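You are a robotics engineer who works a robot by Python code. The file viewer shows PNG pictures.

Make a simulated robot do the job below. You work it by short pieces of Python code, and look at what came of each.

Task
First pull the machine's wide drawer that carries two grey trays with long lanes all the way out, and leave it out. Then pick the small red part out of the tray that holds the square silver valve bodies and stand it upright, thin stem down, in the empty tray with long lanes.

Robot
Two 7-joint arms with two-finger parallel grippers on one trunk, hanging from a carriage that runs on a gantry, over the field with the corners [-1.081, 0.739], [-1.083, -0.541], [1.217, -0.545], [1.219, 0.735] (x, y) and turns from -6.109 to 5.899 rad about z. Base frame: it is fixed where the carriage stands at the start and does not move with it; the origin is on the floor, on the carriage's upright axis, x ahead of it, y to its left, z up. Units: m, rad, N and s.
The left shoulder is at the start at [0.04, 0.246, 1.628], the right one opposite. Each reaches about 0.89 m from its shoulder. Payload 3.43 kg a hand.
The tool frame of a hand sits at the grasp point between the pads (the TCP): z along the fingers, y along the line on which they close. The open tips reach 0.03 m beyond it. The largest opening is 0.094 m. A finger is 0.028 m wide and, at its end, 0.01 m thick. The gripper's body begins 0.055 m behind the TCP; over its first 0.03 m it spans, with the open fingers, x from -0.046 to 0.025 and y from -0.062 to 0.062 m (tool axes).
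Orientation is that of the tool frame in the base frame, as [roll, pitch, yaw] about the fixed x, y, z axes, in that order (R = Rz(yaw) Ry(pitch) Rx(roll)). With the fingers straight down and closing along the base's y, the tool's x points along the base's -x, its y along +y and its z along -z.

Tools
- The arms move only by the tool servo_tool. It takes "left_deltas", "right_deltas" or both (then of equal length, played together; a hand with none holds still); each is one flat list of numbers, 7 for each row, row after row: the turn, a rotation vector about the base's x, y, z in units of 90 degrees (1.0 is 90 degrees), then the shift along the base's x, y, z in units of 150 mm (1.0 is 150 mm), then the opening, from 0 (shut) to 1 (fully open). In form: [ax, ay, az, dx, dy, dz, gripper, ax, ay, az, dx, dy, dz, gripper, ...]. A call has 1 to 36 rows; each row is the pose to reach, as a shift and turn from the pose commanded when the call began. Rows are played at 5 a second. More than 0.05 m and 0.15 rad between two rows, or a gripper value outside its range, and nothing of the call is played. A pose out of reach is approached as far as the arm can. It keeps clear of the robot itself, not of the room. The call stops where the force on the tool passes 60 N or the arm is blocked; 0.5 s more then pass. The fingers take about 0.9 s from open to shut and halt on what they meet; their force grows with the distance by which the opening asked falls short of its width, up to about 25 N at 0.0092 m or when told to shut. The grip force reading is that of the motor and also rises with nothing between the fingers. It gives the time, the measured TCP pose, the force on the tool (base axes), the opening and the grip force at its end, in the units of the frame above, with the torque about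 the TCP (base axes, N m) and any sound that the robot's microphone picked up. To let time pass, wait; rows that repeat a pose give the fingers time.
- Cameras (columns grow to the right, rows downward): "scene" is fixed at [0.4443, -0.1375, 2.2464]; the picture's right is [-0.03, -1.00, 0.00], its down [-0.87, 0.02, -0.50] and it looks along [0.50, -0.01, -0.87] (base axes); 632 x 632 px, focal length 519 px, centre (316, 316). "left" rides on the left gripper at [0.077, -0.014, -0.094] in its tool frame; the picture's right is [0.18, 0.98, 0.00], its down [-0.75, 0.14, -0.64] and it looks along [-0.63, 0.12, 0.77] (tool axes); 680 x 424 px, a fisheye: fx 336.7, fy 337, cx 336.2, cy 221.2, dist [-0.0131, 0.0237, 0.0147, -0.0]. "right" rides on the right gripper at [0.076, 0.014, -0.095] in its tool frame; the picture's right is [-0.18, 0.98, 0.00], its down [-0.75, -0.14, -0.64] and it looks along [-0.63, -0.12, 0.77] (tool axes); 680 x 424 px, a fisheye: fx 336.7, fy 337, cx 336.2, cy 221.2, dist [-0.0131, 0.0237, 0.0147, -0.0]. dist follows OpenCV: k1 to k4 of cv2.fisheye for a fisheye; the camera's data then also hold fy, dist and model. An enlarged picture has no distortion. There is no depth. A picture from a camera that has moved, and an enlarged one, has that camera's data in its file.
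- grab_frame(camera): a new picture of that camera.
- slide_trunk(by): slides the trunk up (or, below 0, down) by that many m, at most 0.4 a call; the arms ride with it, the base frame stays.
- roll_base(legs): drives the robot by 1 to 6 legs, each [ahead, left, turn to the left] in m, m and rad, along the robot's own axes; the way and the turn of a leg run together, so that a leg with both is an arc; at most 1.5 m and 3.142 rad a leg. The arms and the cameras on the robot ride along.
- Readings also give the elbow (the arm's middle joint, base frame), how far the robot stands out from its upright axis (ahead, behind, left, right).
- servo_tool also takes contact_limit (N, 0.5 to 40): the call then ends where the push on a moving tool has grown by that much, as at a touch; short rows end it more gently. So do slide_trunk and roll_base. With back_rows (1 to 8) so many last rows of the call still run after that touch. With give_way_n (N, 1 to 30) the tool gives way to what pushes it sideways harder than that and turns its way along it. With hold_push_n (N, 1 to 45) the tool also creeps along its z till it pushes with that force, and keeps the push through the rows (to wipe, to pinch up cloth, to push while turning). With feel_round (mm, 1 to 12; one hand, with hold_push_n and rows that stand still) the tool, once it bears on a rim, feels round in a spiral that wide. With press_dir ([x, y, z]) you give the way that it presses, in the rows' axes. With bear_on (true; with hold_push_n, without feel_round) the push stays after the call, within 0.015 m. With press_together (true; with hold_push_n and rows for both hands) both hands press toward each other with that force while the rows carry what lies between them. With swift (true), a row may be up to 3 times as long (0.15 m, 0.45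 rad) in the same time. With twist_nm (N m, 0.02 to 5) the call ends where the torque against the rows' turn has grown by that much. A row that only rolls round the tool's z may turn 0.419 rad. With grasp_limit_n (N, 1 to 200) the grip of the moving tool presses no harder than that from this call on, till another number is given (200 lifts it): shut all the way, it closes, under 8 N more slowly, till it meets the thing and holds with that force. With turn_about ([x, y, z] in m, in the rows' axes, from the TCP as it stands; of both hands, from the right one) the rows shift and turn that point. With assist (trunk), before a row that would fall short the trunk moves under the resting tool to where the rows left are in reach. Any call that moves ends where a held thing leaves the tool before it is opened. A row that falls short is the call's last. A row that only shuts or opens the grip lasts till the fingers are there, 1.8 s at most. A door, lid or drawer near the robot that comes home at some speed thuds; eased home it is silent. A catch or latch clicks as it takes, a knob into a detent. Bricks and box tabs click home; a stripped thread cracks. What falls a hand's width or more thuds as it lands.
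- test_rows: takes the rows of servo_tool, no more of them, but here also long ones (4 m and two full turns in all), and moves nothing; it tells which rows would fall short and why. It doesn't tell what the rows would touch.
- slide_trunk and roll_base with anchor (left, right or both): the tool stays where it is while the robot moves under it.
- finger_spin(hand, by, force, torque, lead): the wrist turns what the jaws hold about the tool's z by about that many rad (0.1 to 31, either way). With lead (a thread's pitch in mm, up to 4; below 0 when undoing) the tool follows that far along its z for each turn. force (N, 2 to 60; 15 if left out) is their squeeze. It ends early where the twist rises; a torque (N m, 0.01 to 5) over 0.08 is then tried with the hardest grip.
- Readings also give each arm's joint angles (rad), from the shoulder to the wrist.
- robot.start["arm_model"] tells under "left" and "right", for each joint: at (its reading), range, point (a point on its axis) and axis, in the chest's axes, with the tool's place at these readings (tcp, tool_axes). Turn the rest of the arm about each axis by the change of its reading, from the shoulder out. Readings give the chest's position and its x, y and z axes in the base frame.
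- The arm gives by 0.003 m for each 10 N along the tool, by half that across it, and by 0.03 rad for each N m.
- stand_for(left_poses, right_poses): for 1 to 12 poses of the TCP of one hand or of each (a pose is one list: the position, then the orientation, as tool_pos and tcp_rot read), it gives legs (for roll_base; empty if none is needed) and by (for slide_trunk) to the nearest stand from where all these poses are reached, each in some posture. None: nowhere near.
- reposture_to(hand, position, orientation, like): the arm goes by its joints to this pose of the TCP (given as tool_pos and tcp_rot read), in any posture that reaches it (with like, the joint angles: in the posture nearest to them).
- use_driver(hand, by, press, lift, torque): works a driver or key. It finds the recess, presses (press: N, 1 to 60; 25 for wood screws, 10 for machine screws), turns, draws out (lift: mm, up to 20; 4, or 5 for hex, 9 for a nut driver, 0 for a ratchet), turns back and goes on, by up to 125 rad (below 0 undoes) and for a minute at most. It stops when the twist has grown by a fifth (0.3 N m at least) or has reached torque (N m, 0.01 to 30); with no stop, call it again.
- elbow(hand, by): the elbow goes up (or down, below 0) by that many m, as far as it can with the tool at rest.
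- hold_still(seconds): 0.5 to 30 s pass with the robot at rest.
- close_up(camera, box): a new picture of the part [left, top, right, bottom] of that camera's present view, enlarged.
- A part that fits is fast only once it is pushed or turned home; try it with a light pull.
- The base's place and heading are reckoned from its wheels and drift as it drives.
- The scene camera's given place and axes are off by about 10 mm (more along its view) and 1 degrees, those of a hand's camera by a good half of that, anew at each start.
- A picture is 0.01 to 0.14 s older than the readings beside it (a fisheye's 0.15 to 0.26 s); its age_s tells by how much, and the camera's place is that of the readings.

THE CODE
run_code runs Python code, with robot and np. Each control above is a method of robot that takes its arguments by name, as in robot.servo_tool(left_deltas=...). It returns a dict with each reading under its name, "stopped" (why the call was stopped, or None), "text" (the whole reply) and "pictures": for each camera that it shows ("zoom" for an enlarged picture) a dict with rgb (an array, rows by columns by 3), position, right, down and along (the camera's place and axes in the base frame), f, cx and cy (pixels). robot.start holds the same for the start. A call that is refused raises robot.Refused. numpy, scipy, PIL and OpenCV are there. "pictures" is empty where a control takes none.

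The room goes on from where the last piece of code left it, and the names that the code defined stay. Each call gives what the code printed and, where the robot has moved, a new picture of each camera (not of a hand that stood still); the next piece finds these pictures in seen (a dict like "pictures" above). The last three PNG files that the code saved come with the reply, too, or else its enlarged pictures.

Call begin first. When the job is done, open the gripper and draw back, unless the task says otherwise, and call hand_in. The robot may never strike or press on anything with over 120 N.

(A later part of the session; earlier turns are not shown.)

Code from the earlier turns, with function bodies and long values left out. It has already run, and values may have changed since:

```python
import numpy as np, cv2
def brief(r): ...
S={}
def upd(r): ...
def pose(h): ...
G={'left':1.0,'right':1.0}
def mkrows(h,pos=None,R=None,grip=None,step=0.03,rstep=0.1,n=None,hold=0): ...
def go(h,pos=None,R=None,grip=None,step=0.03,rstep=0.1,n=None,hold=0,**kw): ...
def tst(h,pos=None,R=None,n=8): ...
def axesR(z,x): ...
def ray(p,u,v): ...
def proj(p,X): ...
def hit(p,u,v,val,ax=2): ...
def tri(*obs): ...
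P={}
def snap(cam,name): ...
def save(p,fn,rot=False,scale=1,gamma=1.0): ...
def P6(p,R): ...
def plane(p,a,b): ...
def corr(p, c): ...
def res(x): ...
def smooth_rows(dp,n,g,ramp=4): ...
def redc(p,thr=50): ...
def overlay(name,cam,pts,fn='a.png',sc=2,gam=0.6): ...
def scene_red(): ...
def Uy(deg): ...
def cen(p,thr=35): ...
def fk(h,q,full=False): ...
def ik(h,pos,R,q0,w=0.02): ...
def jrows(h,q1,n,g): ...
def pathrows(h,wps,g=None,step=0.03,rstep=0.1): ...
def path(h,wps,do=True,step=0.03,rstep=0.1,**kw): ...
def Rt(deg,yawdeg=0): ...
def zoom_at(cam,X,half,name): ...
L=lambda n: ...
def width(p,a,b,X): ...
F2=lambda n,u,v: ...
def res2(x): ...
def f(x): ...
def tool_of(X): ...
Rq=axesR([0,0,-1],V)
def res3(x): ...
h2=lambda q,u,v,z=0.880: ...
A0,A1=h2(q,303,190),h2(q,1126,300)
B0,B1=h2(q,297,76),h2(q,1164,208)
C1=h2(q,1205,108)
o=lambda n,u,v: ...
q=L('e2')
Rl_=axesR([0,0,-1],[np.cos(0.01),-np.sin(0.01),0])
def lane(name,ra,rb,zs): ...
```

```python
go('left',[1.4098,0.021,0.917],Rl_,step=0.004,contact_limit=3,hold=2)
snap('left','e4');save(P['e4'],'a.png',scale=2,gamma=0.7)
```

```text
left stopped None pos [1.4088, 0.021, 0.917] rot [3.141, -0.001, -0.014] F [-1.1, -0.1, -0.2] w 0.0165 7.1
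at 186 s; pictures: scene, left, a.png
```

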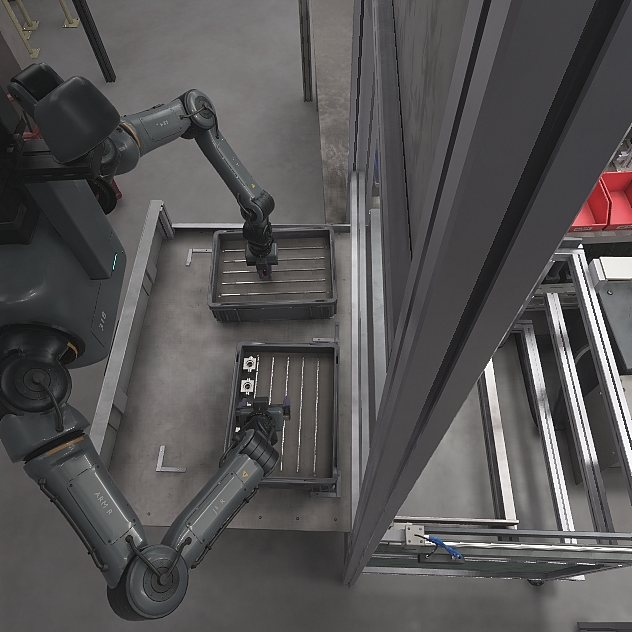

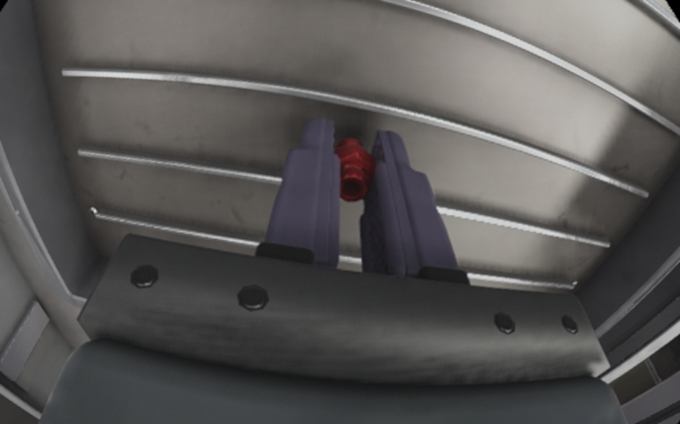

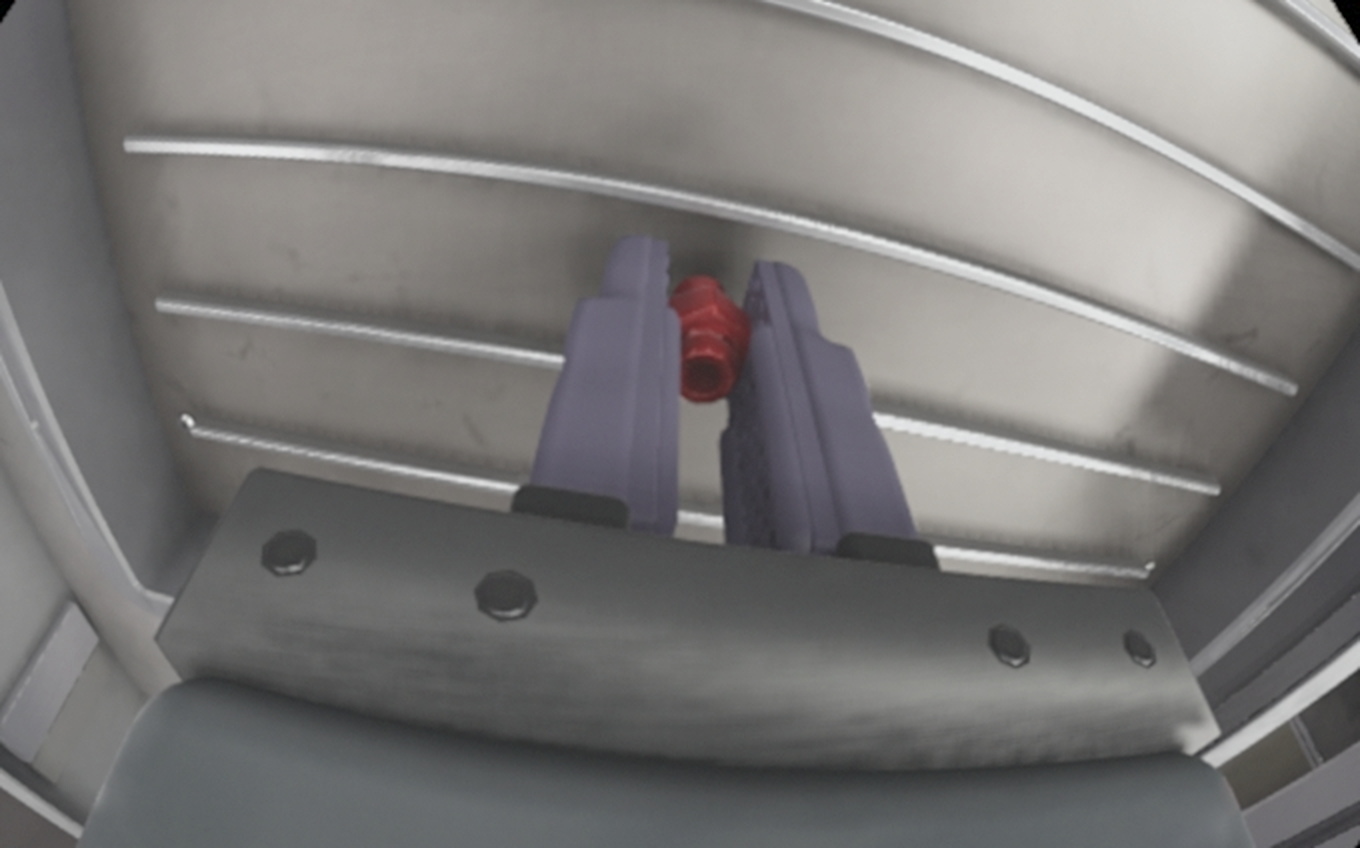

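```python
lane('e4',[(158,304),(562,360),(878,420),(1218,491)],[(126,145),(562,180),(878,246),(1295,390)],(0.878,0.88,0.882))
p0,R0=pose('left')
go('left',p0+[-0.0012,0,0],None,n=2,hold=1)
p0,R0=pose('left')
r=go('left',p0+[0,0,-0.016],None,step=0.0007,contact_limit=2.5)
r=upd(robot.hold_still(seconds=1.0));print(r['left_tool_pos'],r['left_tcp_rot'],r['left_contact_force'],r['left_ft_torque'])
z=zoom_at('left',np.array(S['left_tool_pos'])+[0,0,-0.02],90,'e5');save(z,'a.png',gamma=0.6,scale=1.5)
```

```text
0.878 [[1.3827, 0.9653, 0.3453], [1.4283, 0.6838, 0.3447]] pitch 0.0457 mid 1.4055 tcp x 1.4088
0.88 [[1.3841, 0.9653, 0.3401], [1.429, 0.6838, 0.3396]] pitch 0.045 mid 1.4065 tcp x 1.4088
0.882 [[1.3854, 0.9653, 0.3349], [1.4297, 0.6838, 0.3344]] pitch 0.0443 mid 1.4076 tcp x 1.4088
left stopped None pos [1.4089, 0.0219, 0.9172] rot [3.141, -0.001, -0.012] F [0.9, -0.2, -0.3] w 0.0165 7.8
left stopped stopped in row 17 (left hand): the force on the tool changed by as much as was asked; the commanded pose now lies on the row's line, as far along as the tool got pos [1.4096, 0.0205, 0.9066] rot [-3.14, -0.001, -0.014] F [-0.4, 0.2, 0.3] w 0.0165 7.0
[1.4096, 0.0205, 0.9066] [3.141, -0.001, -0.012] [-0.1, -0.1, -0.6] [-0.04, -0.02, -0.03]
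at 192 s; pictures: scene, left, a.png
```

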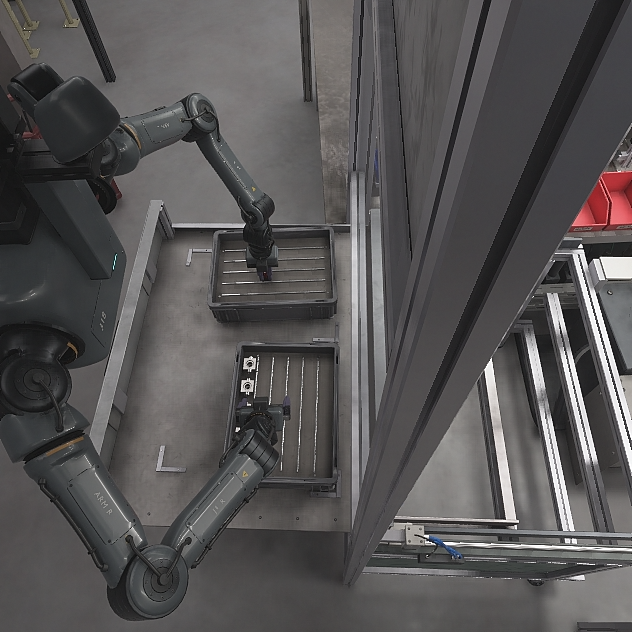

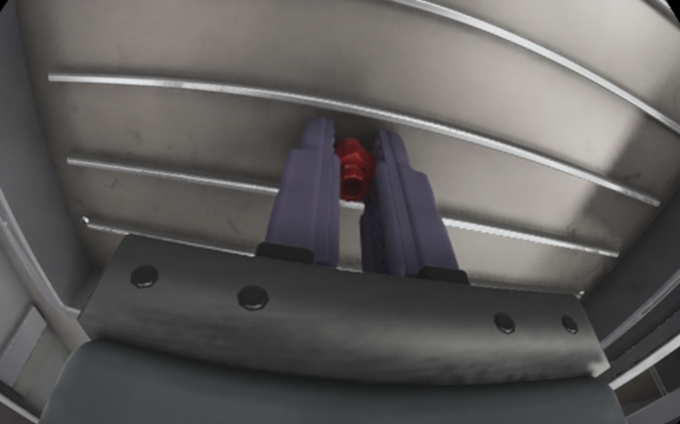

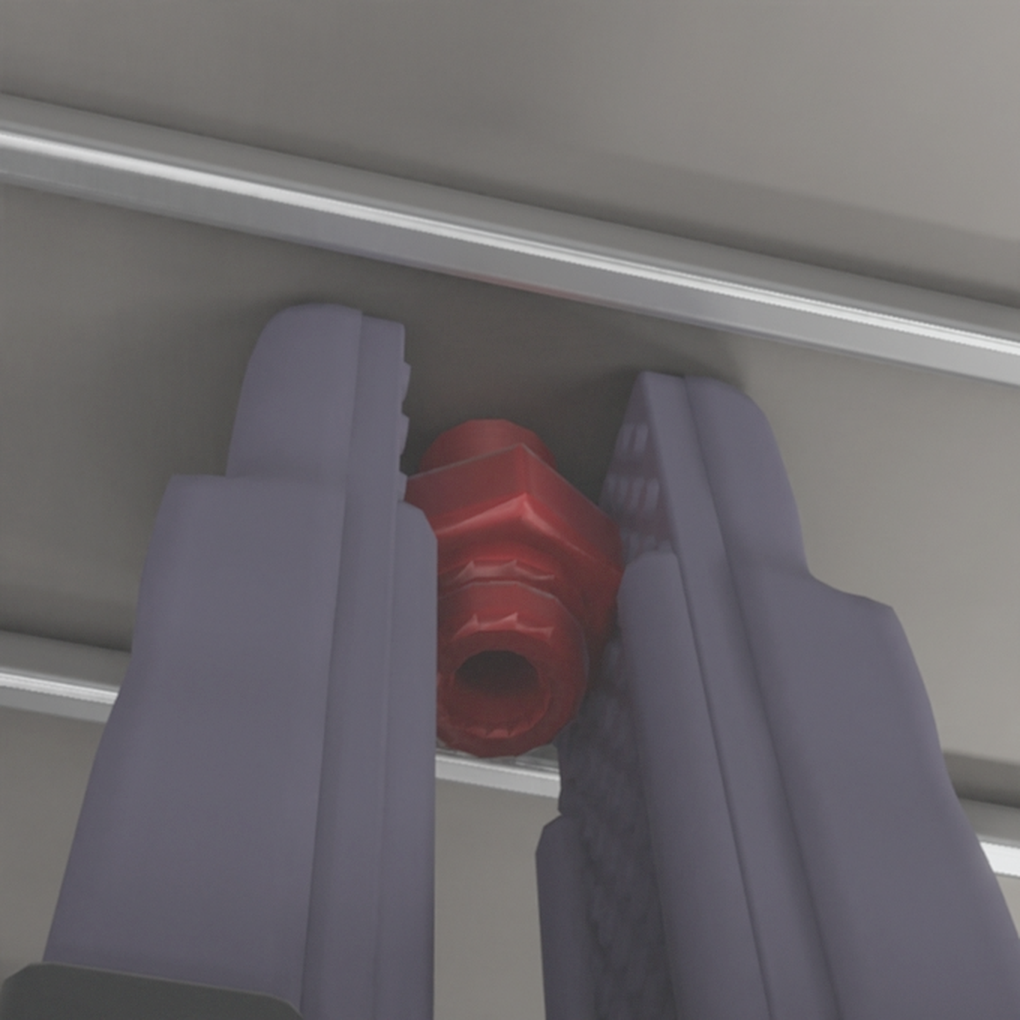

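```python
def nudge(d,g,hold=4,**kw):
    rows=[]
    for i in range(1+hold): rows+=[0,0,0]+[float(x)/0.15 for x in d]+[g]
    r=upd(robot.servo_tool(left_deltas=rows,**kw));print(r['stopped'],r['left_tool_pos'],r['left_tcp_rot'],r['left_contact_force'],r['left_grip_width'],r['left_finger_force']);return r
r=nudge([0,0,-0.0008],0.0)
r=upd(robot.hold_still(seconds=1.0));print(r['left_tool_pos'],r['left_contact_force'],r['left_ft_torque'])
```

```text
None [1.4096, 0.0204, 0.9066] [-3.14, -0.001, -0.014] [0.6, -0.6, 2.3] 0.0165 7.5
[1.4096, 0.0204, 0.9066] [0.0, 0.0, 3.6] [0.02, 0.01, 0.0]
at 194 s; pictures: scene
```

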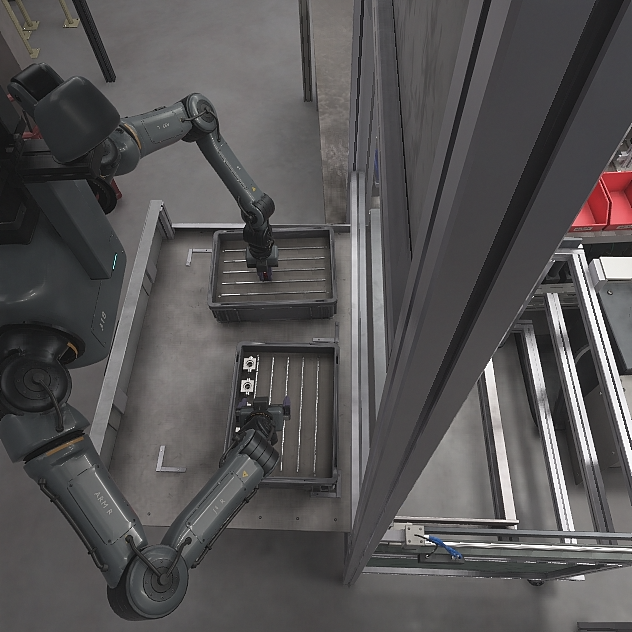

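```python
r=nudge([0,0,0.0007],0.0)
r=upd(robot.hold_still(seconds=0.6));print(r['left_tool_pos'],r['left_contact_force'])
rows=[]
for g in (0.21,0.21,0.21,0.25,0.29,0.33,0.38,0.43,0.48,0.48,0.48): rows+=[0,0,0,0,0,0,g]
r=upd(robot.servo_tool(left_deltas=rows));G['left']=0.48
print(r['stopped'],r['left_tool_pos'],r['left_contact_force'],r['left_grip_width'],r['left_finger_force'])
z=zoom_at('left',np.array(S['left_tool_pos'])+[0,0,-0.02],90,'e6');save(z,'a.png',gamma=0.6,scale=1.5)
```

```text
None [1.4097, 0.0204, 0.9066] [3.141, -0.001, -0.012] [0.7, 0.6, 0.8] 0.0165 7.1
[1.4097, 0.0204, 0.9066] [0.7, -0.1, 0.7]
None [1.4097, 0.0204, 0.9066] [0.1, 0.7, -1.1] 0.0454 0.1
at 198 s; pictures: scene, left, a.png
```

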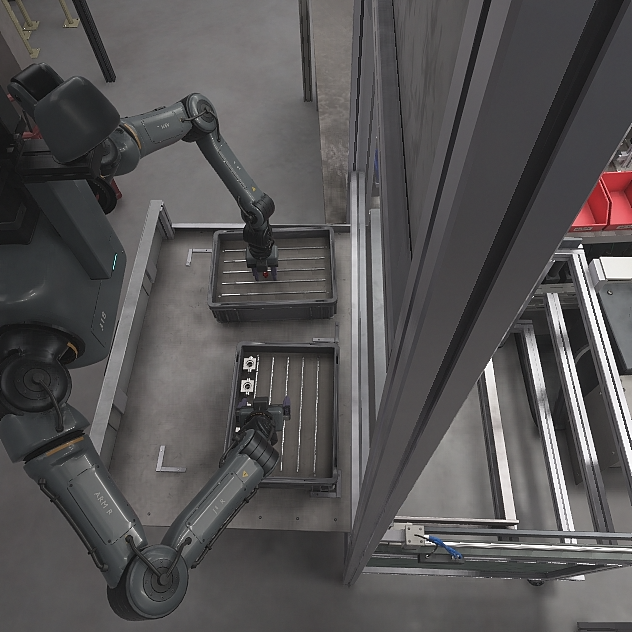

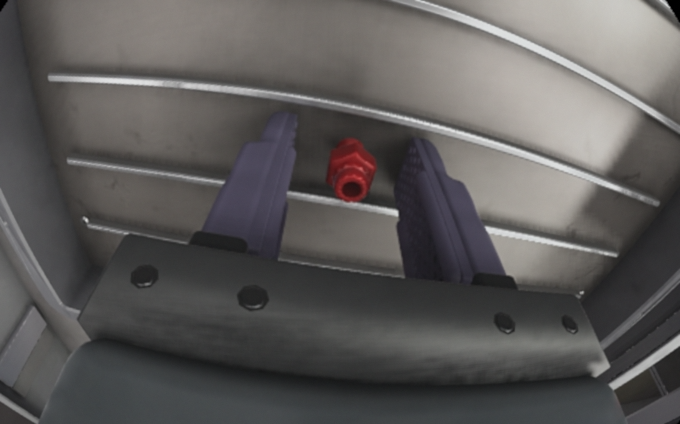

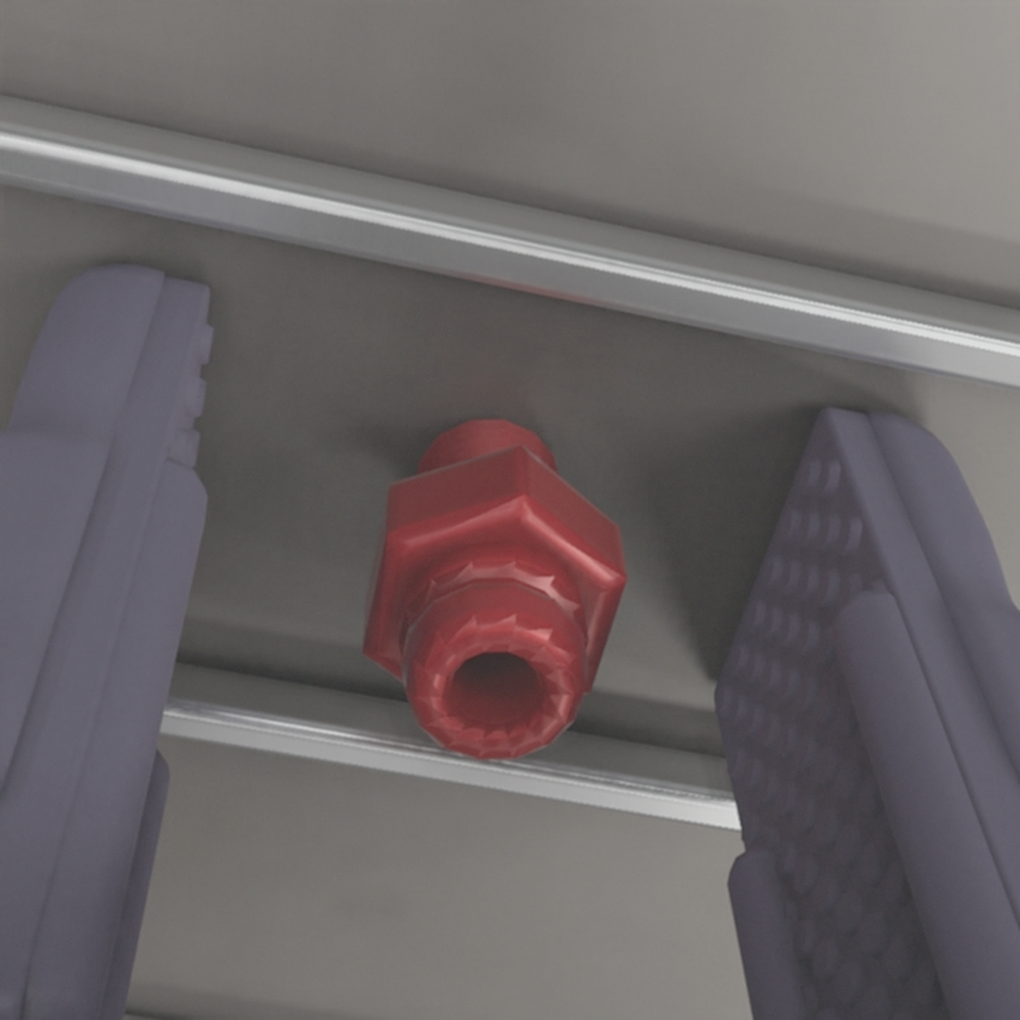

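```python
PF=np.array(S['left_tool_pos'])+[0,0,-0.016]
r=upd(robot.servo_tool(left_deltas=smooth_rows([0,0,0.09],22,0.48)));print(r['stopped'],r['left_tool_pos'],r['left_contact_force'])
go('left',grip=1.0,hold=3)
z=zoom_at('left',PF,50,'f1');save(z,'a.png',gamma=0.7)
r=upd(robot.slide_trunk(by=0.09));brief(r)
p=snap('right','f2f');u,v=proj(p,PF);print(u,v)
z=zoom_at('right',PF,25,'f2');save(z,'b.png',gamma=0.6,rot=True)
```

```text
None [1.4081, 0.0213, 0.9969] [0.4, 0.0, -0.1]
left stopped None pos [1.4081, 0.0213, 0.9968] rot [3.141, -0.001, -0.014] F [0.0, -0.2, -0.5] w 0.0937 0.0
stopped None
time_s 206.3
left_tool_pos [1.4085, 0.0212, 1.0857]
left_tcp_rot [-3.14, -0.001, -0.014]
left_contact_force [-0.4, 0.9, 0.4]
left_grip_width 0.0937
left_finger_force 0.1
right_tool_pos [0.8991, -0.0005, 1.1483]
right_tcp_rot [3.14, 0.699, 3.137]
right_contact_force [0.6, 0.2, -0.4]
right_grip_width 0.094
right_finger_force 0.1
robot x, y, heading [1.0089, 0.3453, -1.578]
chest position [1.0095, 0.3469, 1.6156]
stands out [0.41, 0.094, 0.627, 0.571]
367.43133603251795 134.84872167057352
at 206 s; pictures: scene, right, left, a.png, b.png
```

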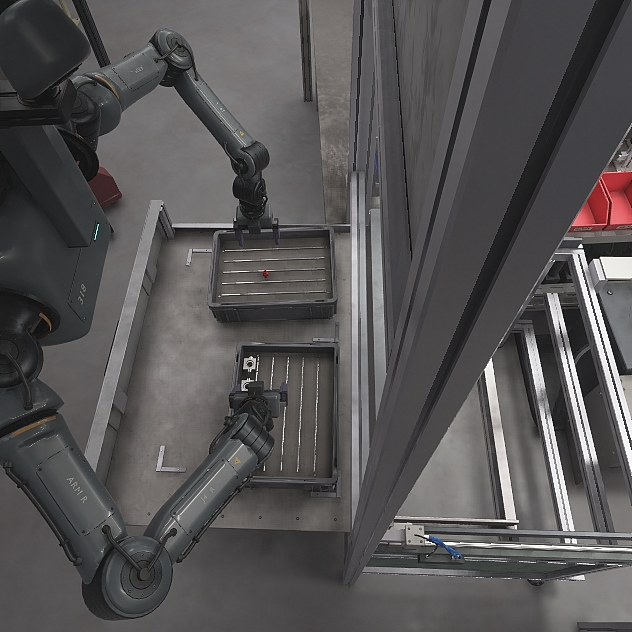

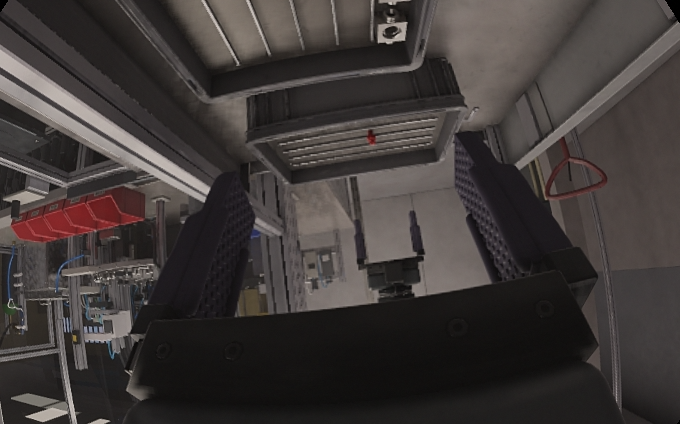

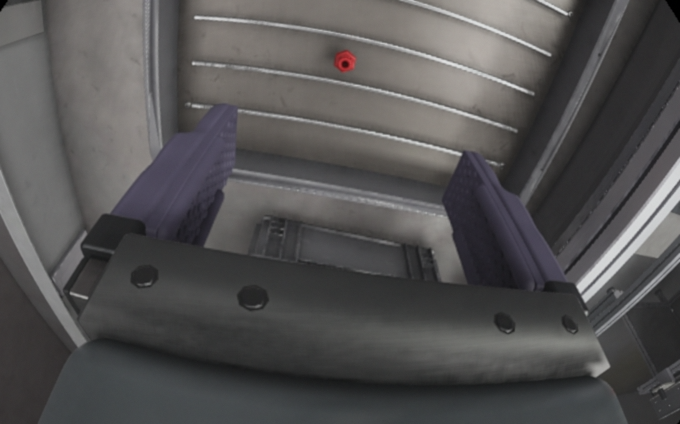

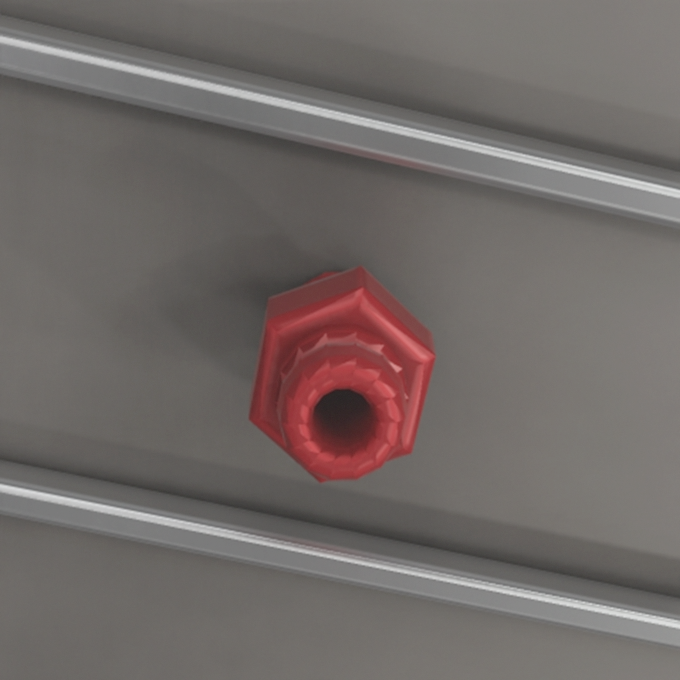

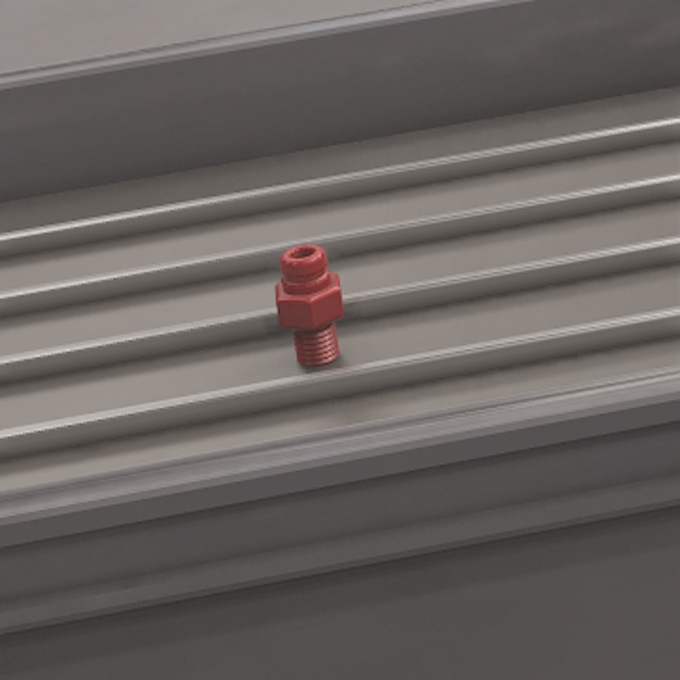

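```python
r=upd(robot.roll_base(legs=[[-0.30,0,0]]));brief(r)
r=upd(robot.hold_still(seconds=2))
z=robot.close_up(camera='scene',box=[180,215,360,395])['pictures']['zoom']
a=cv2.cvtColor(np.ascontiguousarray(P['trays']['rgb']),cv2.COLOR_RGB2GRAY).astype(np.float32);b=cv2.cvtColor(np.ascontiguousarray(z['rgb']),cv2.COLOR_RGB2GRAY).astype(np.float32)
print('shift of drawer contents since end stop (zoom px):',cv2.phaseCorrelate(a[30:,90:580],b[30:,90:580]))
z2=robot.close_up(camera='scene',box=[70,200,380,510])['pictures']['zoom'];save(z2,'a.png',gamma=0.8,scale=1.5)
z3=robot.close_up(camera='scene',box=[245,254,285,294])['pictures']['zoom'];save(z3,'b.png',gamma=0.8)
```

```text
stopped None
time_s 208.4
left_tool_pos [1.4089, 0.3167, 1.0858]
left_tcp_rot [-3.141, -0.001, -0.017]
left_contact_force [0.5, 0.5, -0.9]
left_grip_width 0.0937
left_finger_force 0.1
right_tool_pos [0.9008, 0.2987, 1.1494]
right_tcp_rot [3.14, 0.697, 3.132]
right_contact_force [0.7, -0.1, 0.5]
right_grip_width 0.094
right_finger_force 0.0
robot x, y, heading [1.0165, 0.6415, -1.582]
chest position [1.0117, 0.6436, 1.615]
stands out [0.41, 0.094, 0.627, 0.571]
shift of drawer contents since end stop (zoom px): ((0.0036486108390647587, 0.4926860521168237), 0.93987295859375)
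at 210 s; pictures: scene, right, left, a.png, b.png
```

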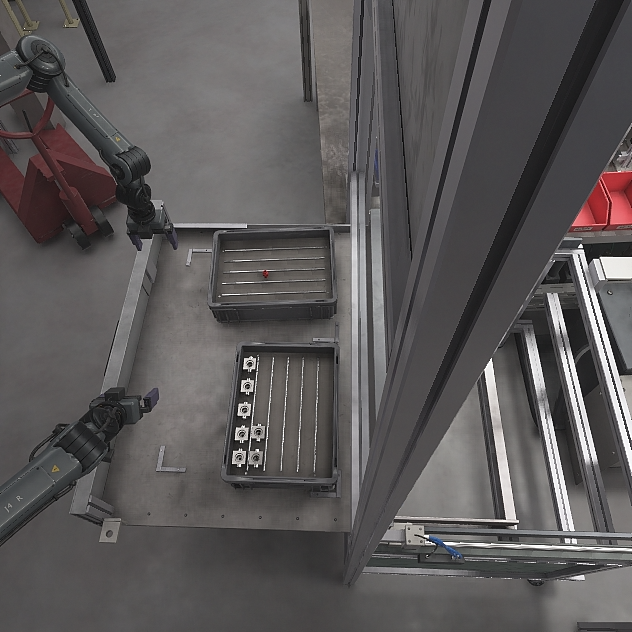

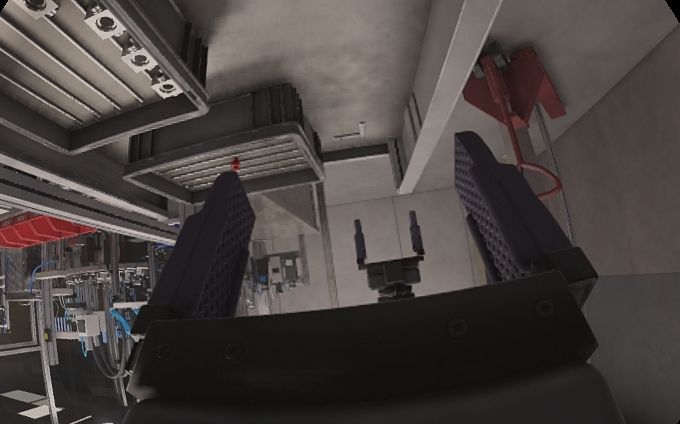

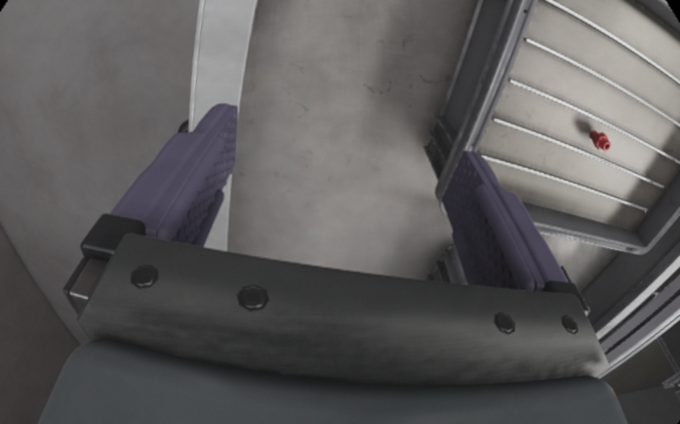

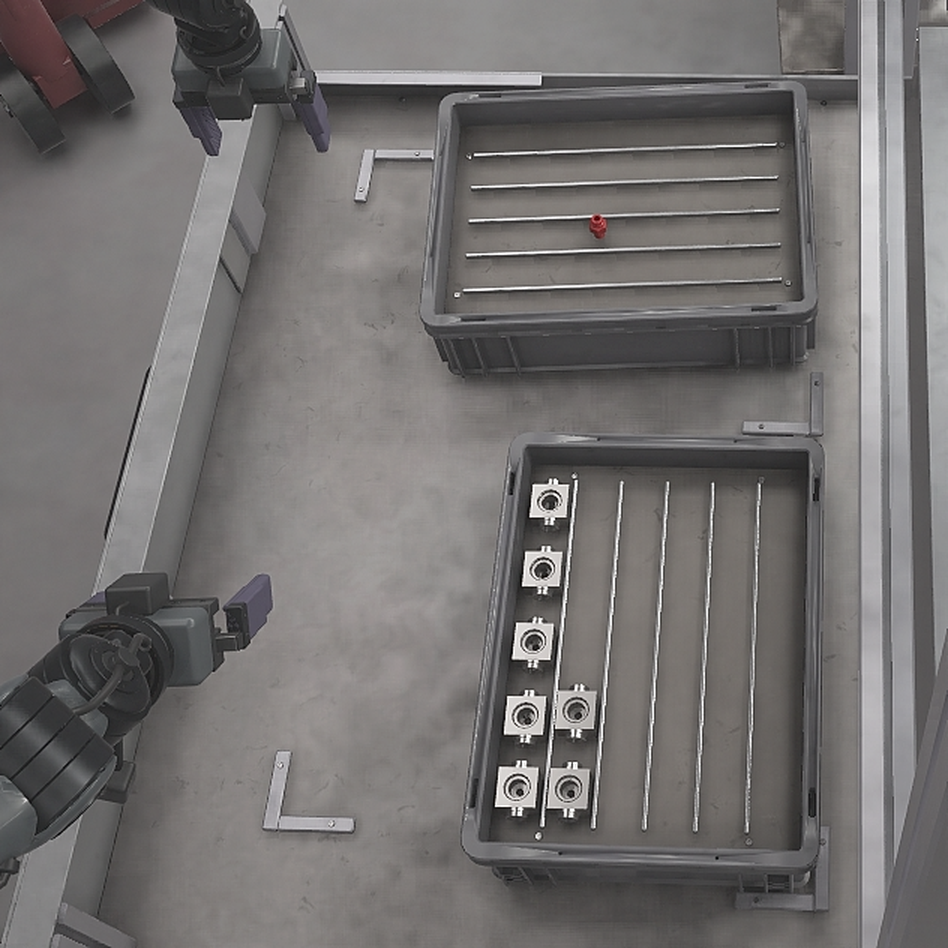

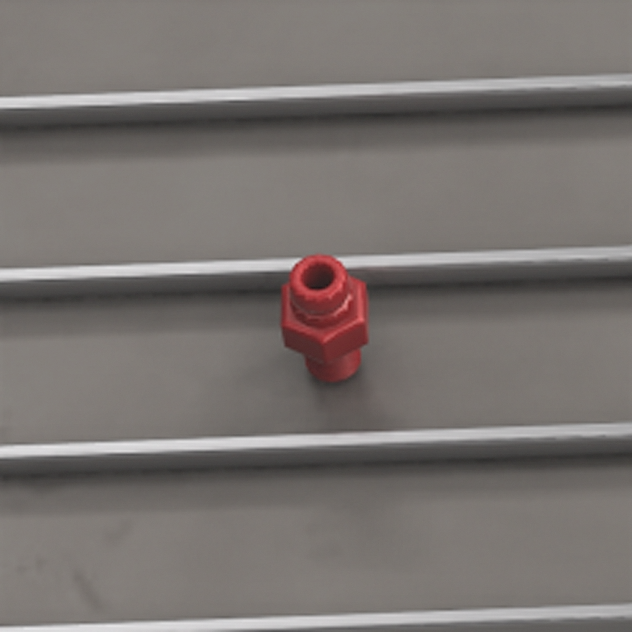

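Request:
hand_in()

```text
Handed in.
```

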